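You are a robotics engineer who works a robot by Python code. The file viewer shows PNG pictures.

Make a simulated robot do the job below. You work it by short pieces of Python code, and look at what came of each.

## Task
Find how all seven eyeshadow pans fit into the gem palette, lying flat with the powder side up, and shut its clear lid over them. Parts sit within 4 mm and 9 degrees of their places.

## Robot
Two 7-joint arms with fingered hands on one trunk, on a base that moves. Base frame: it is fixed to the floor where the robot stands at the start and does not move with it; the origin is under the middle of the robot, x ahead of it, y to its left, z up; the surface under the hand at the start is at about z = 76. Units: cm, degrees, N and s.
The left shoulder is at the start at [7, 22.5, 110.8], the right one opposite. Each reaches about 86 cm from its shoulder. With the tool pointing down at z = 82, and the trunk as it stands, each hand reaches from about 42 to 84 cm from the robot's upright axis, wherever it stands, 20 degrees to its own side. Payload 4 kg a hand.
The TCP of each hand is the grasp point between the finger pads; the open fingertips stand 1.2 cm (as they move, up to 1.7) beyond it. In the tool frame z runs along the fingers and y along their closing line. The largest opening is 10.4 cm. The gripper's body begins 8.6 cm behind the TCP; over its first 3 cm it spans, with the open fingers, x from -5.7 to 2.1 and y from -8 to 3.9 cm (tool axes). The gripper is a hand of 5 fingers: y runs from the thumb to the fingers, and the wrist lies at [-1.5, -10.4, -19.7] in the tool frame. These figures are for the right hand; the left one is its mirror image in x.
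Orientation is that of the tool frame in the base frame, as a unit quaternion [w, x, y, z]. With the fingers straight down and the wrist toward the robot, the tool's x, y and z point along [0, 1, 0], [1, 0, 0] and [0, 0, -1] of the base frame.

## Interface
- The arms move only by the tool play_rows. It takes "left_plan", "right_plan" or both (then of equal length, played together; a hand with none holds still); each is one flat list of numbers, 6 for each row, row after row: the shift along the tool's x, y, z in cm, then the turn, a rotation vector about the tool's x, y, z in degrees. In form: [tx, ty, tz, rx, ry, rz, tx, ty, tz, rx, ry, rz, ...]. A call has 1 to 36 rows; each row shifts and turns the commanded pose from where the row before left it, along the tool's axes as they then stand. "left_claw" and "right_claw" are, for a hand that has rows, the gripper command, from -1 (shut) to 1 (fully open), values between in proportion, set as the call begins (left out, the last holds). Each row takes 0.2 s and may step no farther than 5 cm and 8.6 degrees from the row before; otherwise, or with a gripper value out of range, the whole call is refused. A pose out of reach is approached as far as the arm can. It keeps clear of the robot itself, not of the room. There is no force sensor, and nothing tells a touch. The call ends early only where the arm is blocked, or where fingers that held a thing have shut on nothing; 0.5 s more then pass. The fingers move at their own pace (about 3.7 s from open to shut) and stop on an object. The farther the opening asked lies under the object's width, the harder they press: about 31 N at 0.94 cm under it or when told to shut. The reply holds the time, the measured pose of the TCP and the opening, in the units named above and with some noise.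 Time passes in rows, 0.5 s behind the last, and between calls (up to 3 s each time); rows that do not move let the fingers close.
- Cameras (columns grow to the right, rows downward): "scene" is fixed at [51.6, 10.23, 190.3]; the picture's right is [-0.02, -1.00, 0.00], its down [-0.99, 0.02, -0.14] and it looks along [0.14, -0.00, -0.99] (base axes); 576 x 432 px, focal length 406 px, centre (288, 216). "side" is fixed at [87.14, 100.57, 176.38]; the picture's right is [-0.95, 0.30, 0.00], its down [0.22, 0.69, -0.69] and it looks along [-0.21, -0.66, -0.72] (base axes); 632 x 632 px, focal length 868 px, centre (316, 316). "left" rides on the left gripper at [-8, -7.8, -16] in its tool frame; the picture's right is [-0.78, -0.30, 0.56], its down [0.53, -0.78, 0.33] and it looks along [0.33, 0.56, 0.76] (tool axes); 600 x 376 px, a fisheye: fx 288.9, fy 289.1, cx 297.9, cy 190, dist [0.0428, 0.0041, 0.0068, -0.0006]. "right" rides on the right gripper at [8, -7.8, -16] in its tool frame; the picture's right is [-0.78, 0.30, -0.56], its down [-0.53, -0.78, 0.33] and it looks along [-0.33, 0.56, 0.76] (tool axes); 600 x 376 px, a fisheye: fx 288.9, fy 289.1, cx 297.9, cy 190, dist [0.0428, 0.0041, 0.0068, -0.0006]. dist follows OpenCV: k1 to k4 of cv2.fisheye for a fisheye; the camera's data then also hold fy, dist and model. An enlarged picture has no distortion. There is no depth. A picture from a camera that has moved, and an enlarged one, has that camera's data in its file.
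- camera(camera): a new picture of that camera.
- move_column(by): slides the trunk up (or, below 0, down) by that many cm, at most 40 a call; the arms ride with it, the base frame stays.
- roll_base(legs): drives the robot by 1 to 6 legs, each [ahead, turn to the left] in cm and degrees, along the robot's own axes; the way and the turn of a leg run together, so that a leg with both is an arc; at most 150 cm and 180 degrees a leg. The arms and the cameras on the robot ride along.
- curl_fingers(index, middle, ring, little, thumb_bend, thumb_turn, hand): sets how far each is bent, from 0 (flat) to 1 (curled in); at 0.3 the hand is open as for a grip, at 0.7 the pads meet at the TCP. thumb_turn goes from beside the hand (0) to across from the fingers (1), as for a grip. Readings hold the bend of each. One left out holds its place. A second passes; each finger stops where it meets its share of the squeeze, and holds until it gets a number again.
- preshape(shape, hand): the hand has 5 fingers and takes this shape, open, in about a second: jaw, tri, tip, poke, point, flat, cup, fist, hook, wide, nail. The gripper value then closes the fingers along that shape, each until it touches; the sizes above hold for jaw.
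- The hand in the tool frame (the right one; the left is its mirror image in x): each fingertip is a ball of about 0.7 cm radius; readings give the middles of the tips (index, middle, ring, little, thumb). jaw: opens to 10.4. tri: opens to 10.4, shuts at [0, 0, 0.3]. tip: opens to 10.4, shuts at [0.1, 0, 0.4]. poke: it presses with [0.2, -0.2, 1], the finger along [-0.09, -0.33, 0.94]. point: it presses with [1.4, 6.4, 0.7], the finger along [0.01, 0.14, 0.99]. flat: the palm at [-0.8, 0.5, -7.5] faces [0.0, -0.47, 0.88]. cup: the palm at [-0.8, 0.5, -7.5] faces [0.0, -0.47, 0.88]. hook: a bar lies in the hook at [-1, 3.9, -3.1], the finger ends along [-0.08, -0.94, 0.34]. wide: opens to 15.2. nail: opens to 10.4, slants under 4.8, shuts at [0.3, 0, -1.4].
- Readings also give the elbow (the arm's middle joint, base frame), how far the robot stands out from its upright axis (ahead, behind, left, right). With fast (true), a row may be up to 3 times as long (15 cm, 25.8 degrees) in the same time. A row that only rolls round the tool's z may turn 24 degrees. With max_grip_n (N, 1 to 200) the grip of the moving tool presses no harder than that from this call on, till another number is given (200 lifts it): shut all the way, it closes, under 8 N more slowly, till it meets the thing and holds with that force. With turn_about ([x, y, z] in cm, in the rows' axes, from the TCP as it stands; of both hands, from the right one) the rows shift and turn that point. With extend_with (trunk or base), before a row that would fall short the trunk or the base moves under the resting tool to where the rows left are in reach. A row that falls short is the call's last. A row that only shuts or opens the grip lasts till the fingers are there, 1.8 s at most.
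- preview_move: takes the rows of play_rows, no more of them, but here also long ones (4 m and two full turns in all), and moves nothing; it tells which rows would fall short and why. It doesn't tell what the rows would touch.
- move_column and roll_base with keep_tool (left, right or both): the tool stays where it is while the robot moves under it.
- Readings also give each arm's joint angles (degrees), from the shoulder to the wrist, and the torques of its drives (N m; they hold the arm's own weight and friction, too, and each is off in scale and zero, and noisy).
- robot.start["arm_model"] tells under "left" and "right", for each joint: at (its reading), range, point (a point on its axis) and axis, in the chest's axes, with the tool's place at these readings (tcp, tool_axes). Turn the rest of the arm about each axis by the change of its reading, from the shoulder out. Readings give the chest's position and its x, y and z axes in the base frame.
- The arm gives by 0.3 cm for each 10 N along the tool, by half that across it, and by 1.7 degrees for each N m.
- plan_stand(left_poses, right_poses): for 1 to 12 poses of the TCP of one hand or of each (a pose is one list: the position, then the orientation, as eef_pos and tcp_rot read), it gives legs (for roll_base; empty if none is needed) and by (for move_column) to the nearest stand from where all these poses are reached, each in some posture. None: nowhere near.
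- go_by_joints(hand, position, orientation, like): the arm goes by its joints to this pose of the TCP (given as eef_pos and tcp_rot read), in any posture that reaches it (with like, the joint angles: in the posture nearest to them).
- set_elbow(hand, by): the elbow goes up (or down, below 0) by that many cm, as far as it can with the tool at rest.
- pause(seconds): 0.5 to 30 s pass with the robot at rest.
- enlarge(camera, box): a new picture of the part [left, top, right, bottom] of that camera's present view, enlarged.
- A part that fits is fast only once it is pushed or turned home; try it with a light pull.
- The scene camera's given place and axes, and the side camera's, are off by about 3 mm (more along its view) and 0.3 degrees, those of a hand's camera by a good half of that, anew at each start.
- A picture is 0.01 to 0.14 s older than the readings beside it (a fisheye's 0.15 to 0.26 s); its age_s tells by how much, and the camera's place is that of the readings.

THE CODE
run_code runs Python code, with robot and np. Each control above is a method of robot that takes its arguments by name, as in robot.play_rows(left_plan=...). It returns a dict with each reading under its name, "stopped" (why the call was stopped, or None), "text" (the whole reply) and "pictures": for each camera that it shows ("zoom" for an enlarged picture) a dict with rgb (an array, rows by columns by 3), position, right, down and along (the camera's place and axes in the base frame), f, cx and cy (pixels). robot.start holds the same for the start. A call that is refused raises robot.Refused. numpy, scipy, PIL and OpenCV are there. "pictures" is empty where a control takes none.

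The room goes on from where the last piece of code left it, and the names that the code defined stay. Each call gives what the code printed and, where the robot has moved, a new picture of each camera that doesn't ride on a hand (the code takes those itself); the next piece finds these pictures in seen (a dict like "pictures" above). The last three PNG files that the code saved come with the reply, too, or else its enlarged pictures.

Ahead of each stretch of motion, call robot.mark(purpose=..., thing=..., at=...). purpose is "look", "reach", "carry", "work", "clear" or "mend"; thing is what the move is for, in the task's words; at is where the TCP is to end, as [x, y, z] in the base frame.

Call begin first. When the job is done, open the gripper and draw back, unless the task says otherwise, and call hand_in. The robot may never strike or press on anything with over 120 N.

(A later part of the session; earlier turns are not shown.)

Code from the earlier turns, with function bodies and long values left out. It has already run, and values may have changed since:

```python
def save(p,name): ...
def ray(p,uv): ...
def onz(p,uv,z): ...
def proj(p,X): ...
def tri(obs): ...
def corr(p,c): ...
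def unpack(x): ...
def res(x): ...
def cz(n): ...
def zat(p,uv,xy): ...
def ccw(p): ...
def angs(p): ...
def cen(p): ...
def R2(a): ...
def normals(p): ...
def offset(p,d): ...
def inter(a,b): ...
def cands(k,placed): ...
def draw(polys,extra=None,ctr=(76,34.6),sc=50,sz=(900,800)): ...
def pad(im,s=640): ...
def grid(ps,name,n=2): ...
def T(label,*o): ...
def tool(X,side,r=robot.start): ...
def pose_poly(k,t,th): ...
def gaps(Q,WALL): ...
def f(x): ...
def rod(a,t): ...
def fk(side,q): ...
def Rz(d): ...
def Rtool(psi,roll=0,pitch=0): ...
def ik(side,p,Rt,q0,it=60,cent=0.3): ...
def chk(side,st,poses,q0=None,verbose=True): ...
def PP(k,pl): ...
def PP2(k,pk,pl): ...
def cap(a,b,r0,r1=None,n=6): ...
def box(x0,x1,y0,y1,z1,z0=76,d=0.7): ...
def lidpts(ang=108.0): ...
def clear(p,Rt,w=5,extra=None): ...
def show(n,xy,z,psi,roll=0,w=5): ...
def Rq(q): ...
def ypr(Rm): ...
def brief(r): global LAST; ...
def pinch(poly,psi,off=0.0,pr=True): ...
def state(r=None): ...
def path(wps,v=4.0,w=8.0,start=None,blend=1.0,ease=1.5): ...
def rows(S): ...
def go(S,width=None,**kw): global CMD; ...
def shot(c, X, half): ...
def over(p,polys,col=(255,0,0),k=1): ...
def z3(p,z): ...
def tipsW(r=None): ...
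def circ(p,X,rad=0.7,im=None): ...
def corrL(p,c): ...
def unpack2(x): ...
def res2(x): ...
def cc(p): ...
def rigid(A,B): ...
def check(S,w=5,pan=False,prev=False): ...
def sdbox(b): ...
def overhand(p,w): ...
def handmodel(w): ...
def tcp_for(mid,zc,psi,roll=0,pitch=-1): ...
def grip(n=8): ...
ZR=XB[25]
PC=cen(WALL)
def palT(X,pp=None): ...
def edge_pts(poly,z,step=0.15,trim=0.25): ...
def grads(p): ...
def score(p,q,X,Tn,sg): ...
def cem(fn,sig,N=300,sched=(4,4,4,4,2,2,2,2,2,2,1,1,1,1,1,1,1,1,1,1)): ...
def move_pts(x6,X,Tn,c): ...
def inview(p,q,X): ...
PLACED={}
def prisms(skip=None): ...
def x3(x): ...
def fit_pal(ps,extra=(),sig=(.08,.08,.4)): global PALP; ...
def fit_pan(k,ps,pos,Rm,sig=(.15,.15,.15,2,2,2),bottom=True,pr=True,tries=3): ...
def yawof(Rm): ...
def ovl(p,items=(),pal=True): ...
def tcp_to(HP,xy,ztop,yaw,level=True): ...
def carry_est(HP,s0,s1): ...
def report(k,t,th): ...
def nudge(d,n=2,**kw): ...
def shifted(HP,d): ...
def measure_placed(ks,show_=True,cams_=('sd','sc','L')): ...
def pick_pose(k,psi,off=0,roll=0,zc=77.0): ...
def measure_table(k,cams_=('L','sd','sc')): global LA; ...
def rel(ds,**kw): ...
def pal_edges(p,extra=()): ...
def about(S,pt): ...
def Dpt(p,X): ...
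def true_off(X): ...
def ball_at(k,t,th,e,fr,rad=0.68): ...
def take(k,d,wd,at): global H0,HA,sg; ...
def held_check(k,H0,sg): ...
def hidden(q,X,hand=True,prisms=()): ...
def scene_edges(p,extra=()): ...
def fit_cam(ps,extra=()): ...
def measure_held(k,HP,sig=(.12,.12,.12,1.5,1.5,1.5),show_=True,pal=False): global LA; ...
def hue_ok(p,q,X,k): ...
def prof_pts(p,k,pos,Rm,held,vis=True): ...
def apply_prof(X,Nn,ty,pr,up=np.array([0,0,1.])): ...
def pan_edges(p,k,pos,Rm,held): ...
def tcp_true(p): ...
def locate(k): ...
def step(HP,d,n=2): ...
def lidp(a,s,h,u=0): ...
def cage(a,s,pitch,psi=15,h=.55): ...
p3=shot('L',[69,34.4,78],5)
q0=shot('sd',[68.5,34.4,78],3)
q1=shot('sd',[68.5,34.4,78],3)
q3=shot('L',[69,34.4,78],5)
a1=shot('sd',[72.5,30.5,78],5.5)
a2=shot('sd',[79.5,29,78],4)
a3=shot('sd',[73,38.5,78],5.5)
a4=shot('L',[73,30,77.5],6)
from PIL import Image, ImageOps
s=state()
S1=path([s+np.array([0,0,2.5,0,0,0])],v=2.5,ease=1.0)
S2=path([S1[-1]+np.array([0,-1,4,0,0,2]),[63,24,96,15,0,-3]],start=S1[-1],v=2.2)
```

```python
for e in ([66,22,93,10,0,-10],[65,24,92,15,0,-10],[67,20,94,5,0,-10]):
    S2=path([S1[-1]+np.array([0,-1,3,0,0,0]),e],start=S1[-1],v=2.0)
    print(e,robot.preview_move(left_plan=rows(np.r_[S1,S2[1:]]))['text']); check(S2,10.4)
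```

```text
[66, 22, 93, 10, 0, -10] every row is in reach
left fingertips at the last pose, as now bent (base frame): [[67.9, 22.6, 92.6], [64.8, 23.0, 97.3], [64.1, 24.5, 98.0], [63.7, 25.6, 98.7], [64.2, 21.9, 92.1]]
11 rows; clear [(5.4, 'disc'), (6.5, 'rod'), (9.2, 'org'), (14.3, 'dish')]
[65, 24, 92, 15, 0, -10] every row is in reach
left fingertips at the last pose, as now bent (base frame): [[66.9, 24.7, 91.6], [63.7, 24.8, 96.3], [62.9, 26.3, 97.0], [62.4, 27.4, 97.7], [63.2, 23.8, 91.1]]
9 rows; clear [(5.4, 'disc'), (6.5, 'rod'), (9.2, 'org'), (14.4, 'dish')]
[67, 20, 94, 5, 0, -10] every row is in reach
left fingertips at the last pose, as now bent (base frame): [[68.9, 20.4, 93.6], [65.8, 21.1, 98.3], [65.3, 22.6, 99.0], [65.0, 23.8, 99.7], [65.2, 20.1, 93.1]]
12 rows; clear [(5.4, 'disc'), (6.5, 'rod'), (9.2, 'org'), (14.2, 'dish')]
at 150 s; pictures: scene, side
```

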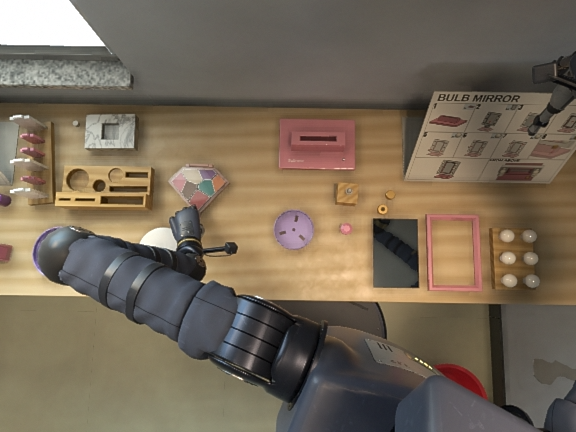

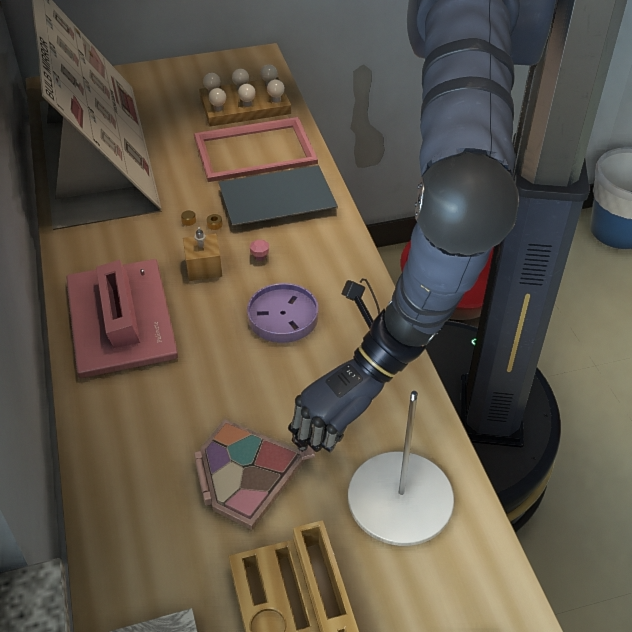

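```python
robot.mark(purpose="clear",thing="clear lid of the palette",at=[66,22,93])
go(S1)
s=state()
go(path([s+np.array([0,-1,3,0,0,0]),[66,22,93,10,0,-10]],v=2.0),width=10.4)
b1=shot('sd',[*PC,ZR],10); b2=shot('sc',[*PC,ZR],10); b3=shot('sd',[68.5,34.4,78],3)
grid([b1,b2,b3,q1],'a.png')
```

```text
t 150.5 stop None pos [66.3, 34.38, 81.48] ypr [ 15.2   0.  -10.2] w 2.33 
 q [-14.5, 84.5, -70.9, 112.1, -35.4, -64.3, 153.2] elb [55.43, 44.47, 127.41] chest [26.57, -2.82, 132.4] tips [-0.01, 1.86, 0.48] [0.04, -1.94, 0.29]
["left joints allow a turn about the tool's z of: [90.0, -140.0]"]
 cmd-meas [ 0.04 -0.23  0.26 -0.08 -0.06 -0.49]
t 153.1 stop None pos [65.99, 22.18, 92.89] ypr [ 9.6  0.1 -9.9] w 9.99 
 q [-9.4, 90.5, -64.7, 141.6, -23.5, -78.8, 131.1] elb [56.78, 44.25, 130.67] chest [26.6, -2.79, 132.4] tips [-0.06, 5.57, 0.23] [0.01, -5.85, 0.26]
["left joints allow a turn about the tool's z of: [170.0, -70.0]"]
 cmd-meas [ 0.01 -0.18  0.11  0.39 -0.07 -0.14]
at 153 s; pictures: scene, side, a.png
```

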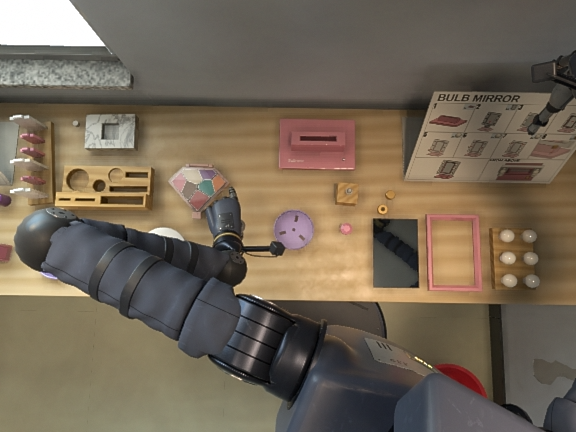

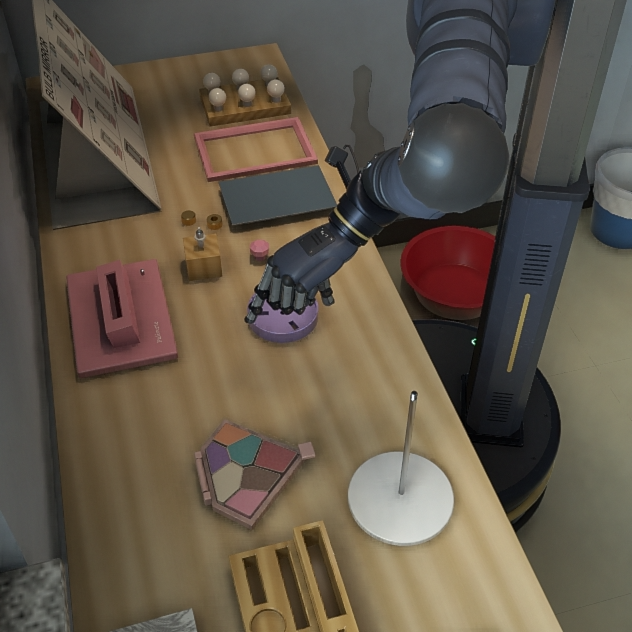

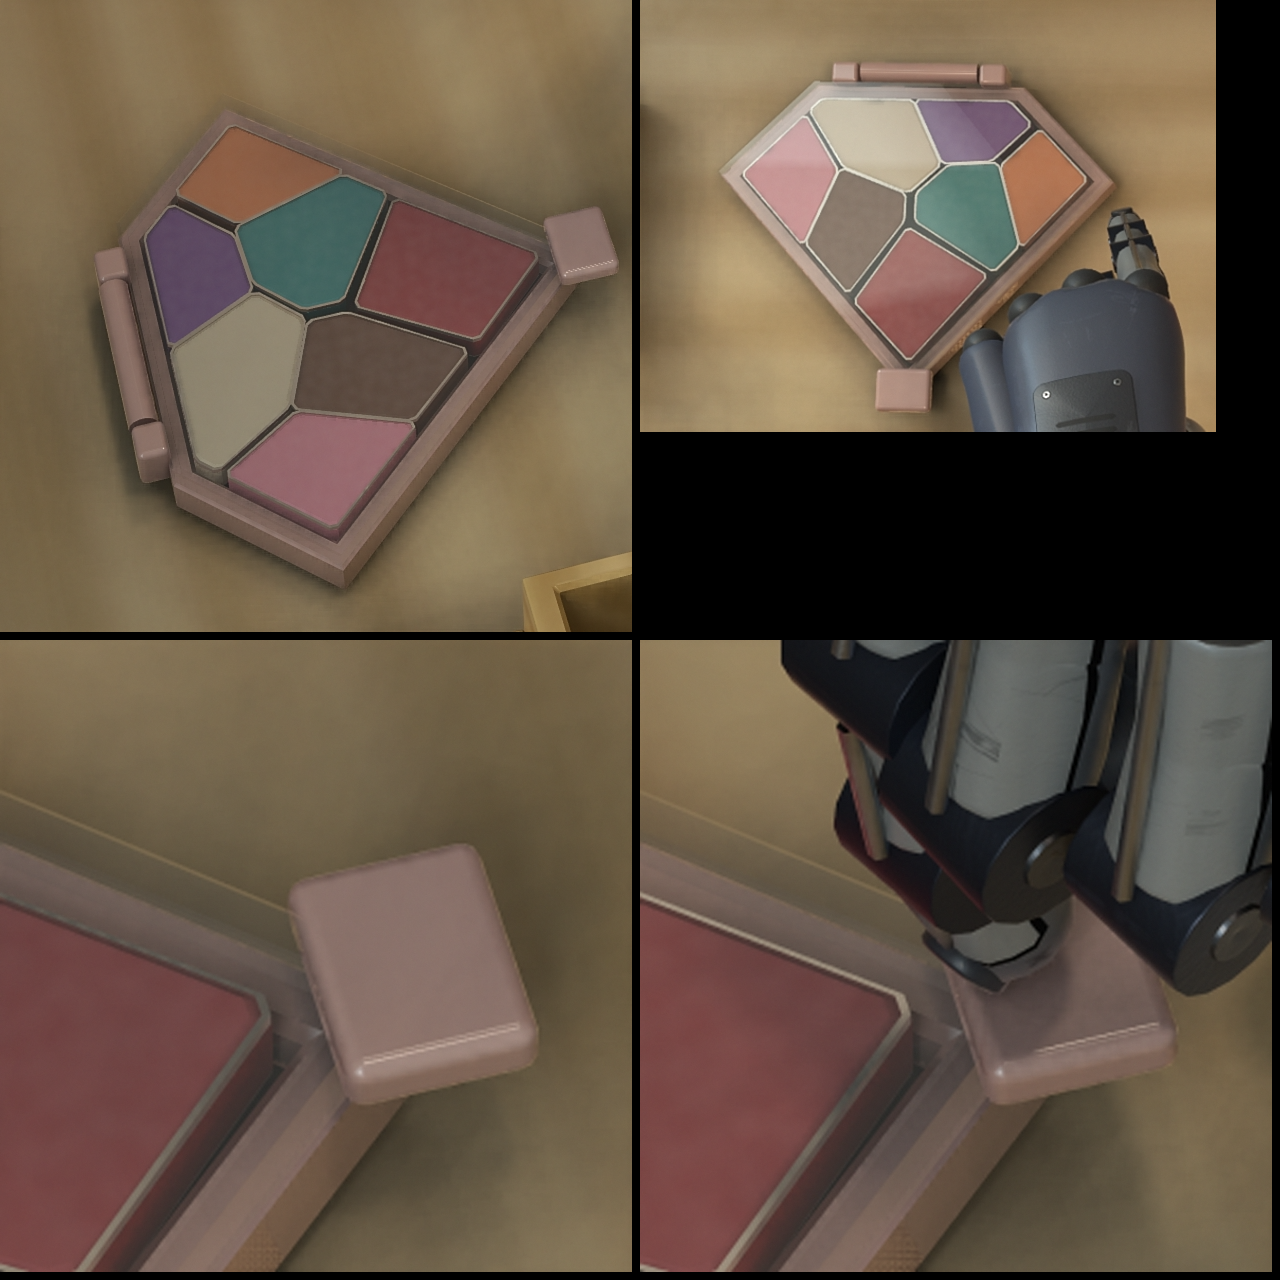

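```python
try:
    measure_placed(list(PLACED),False,('sd','sc'))
except Exception as e: print('err',e)
n1=robot.camera(camera='scene')['pictures']['scene']; n2=robot.camera(camera='side')['pictures']['side']
grid([robot.start['pictures']['scene'],n1,robot.start['pictures']['side'],n2],'b.png')
```

```text
palette [ 0.02  -0.006  0.42 ] q 0.55 [168, 189]
beige at [79.07 36.12 77.94] yaw 186.2 normal tilt xy [-1.7  2.4] d [ 0.    0.01 -0.02 -2.4  -1.75 -0.13] q 0.47 [176, 160]
  beige off plan [0.07 0.04] -0.3 gaps ['purple 0.06/0.06', 'pink 0.16/0.20', 'brown 0.03/-0.01', 'teal 0.19/0.14', 'wall2 0.01/-0.01', 'wall3 -0.00/-0.01']
purple at [79.55 31.94 77.94] yaw 93.9 normal tilt xy [ 0.8 -0.2] d [ 0.    0.   -0.02  0.2   0.78  0.15] q 0.64 [40]
  purple off plan [0.1  0.12] -0.3 gaps ['beige 0.05/0.07', 'teal 0.07/0.05', 'orange 0.37/0.39', 'wall2 0.00/-0.04', 'wall1 0.10/0.10']
orange at [76.95 28.95 77.91] yaw 272.4 normal tilt xy [-0.9 -0. ] d [ 0.03 -0.03 -0.05  0.03 -0.94  0.34] q 0.64 [167, 157]
  orange off plan [-0.03 -0.12] 0.0 gaps ['purple 0.36/0.39', 'teal 0.03/-0.02', 'wall1 -0.00/-0.02', 'wall0 -0.04/-0.03']
pink at [77.38 39.81 78.02] yaw 52.3 normal tilt xy [-1.1 -0.6] d [-0.02  0.    0.06  0.64 -1.07  0.26] q 0.55 [232, 117]
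  pink off plan [0.01 0.1 ] -0.2 gaps ['beige 0.16/0.22', 'brown -0.02/-0.02', 'wall4 0.01/-0.01', 'wall3 0.00/-0.01']
teal at [75.71 31.99 77.95] yaw 2.9 normal tilt xy [-0.5  0.3] d [ 0.   -0.01 -0.01 -0.29 -0.55  0.05] q 0.65 [157, 84]
  teal off plan [ 0.18 -0.17] -0.4 gaps ['beige 0.19/0.15', 'purple 0.06/0.05', 'orange 0.02/-0.02', 'brown 0.43/0.38', 'red 0.25/0.37', 'wall0 0.07/0.06']
brown at [75.2  37.16 78.07] yaw 250.4 normal tilt xy [1.5 0.6] d [ 0.03  0.07  0.11 -0.63  1.51 -0.79] q 0.59 [191]
  brown off plan [0.26 0.22] -1.2 gaps ['beige 0.05/-0.03', 'pink -0.07/-0.12', 'teal 0.48/0.45', 'red 0.31/0.51', 'wall4 0.07/0.05']
red at [72.17 34.29 77.87] yaw 111.1 normal tilt xy [-0.4  0.5] d [-0.   -0.05 -0.09 -0.52 -0.37 -0.21] q 0.61 [217, 100]
  red off plan [ 0.07 -0.03] 1.5 gaps ['brown 0.35/0.54', 'teal 0.23/0.34', 'wall0 0.03/0.21', 'wall4 0.11/0.19']
at 153 s; pictures: b.png
```

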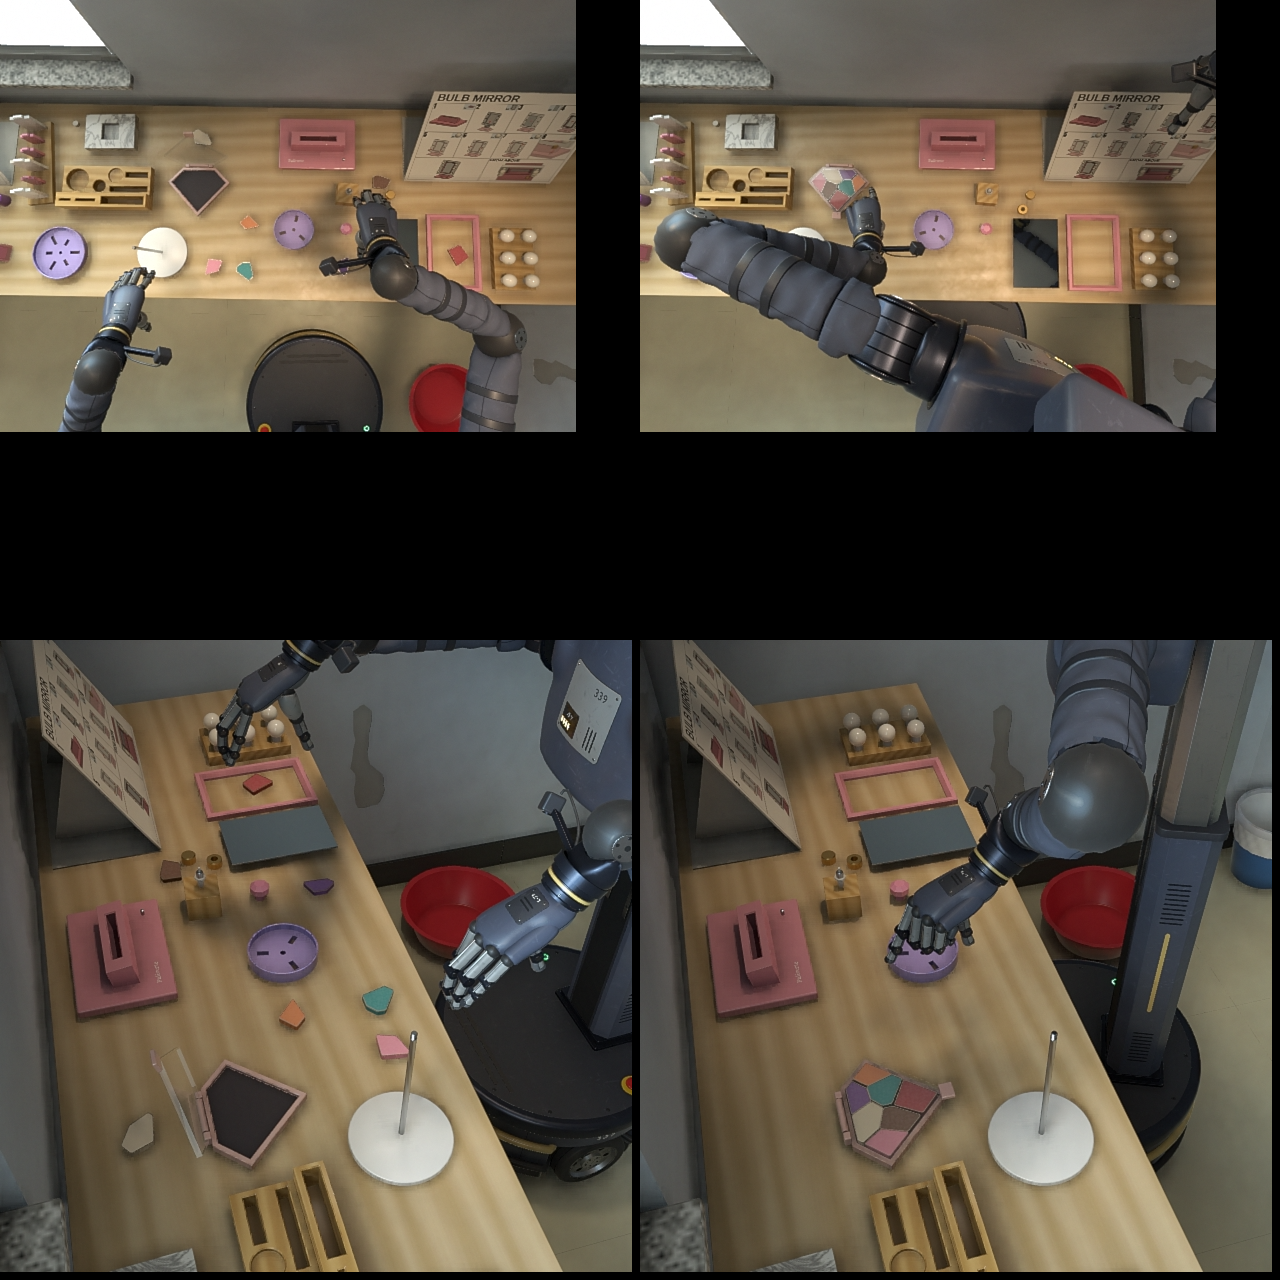

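```python
try:
    measure_placed(['brown','teal','pink'],False,('sd','sc','L'))
except Exception as e: print('err',e)
```

```text
palette [ 0.018 -0.006  0.419] q 0.54 [166, 178]
camL [ 0.19  0.11 -0.27  0.06 -0.06  0.05] q 0.56 [424, 815]
brown at [75.18 37.07 77.94] yaw 250.5 normal tilt xy [1.3 0.7] d [-0.02 -0.08 -0.02 -0.73  1.34  0.1 ] q 0.47 [181, 102]
  brown off plan [0.24 0.14] -1.1 gaps ['beige 0.04/-0.04', 'pink 0.01/-0.03', 'teal 0.40/0.37', 'red 0.28/0.46', 'wall4 0.12/0.10']
camL [ 0.19  0.18 -0.19 -0.07  0.01 -0.  ] q 0.6 [771, 819]
teal at [75.71 31.99 77.96] yaw 2.8 normal tilt xy [-0.1  0.3] d [ 0.    0.    0.   -0.32 -0.12 -0.13] q 0.66 [157, 88, 178]
  teal off plan [ 0.18 -0.17] -0.6 gaps ['beige 0.18/0.14', 'purple 0.06/0.04', 'orange 0.03/-0.03', 'brown 0.40/0.37', 'red 0.23/0.34', 'wall0 0.08/0.07']
camL [ 0.15  0.43  0.05 -0.48  0.13 -0.23] q 0.56 [314, 819]
pink at [77.38 39.81 78.02] yaw 52.3 normal tilt xy [-1.1 -0.6] d [-0.   -0.    0.06  0.63 -1.09 -0.01] q 0.55 [232, 123]
  pink off plan [0.01 0.1 ] -0.2 gaps ['beige 0.16/0.22', 'brown 0.01/-0.04', 'wall4 0.01/-0.01', 'wall3 0.00/-0.01']
at 153 s; pictures: 900_zoom.png, 902_zoom.png, 904_zoom.png
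```

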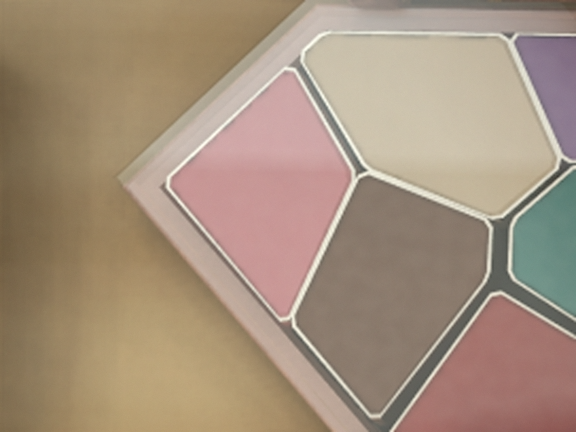

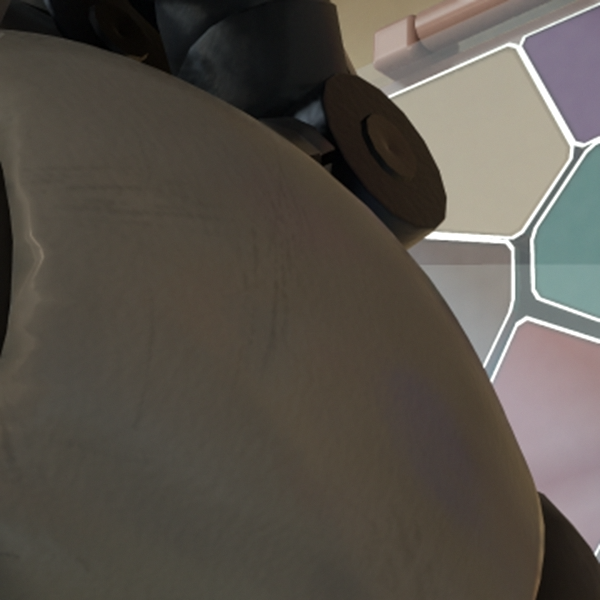

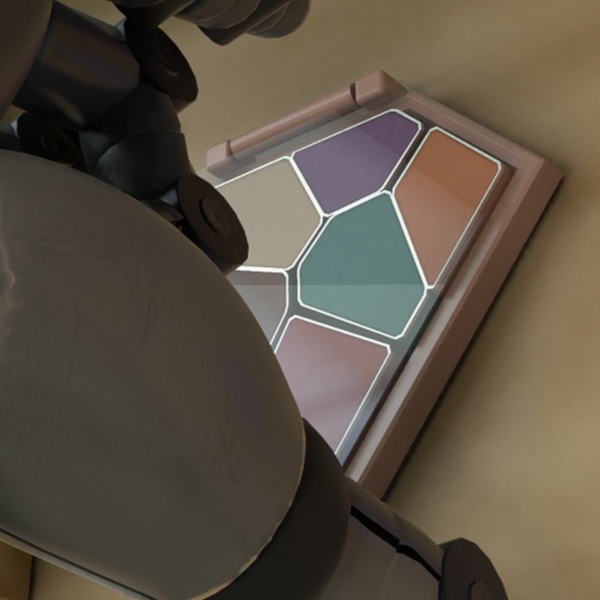

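Request:
hand_in()

```text
Handed in.
```

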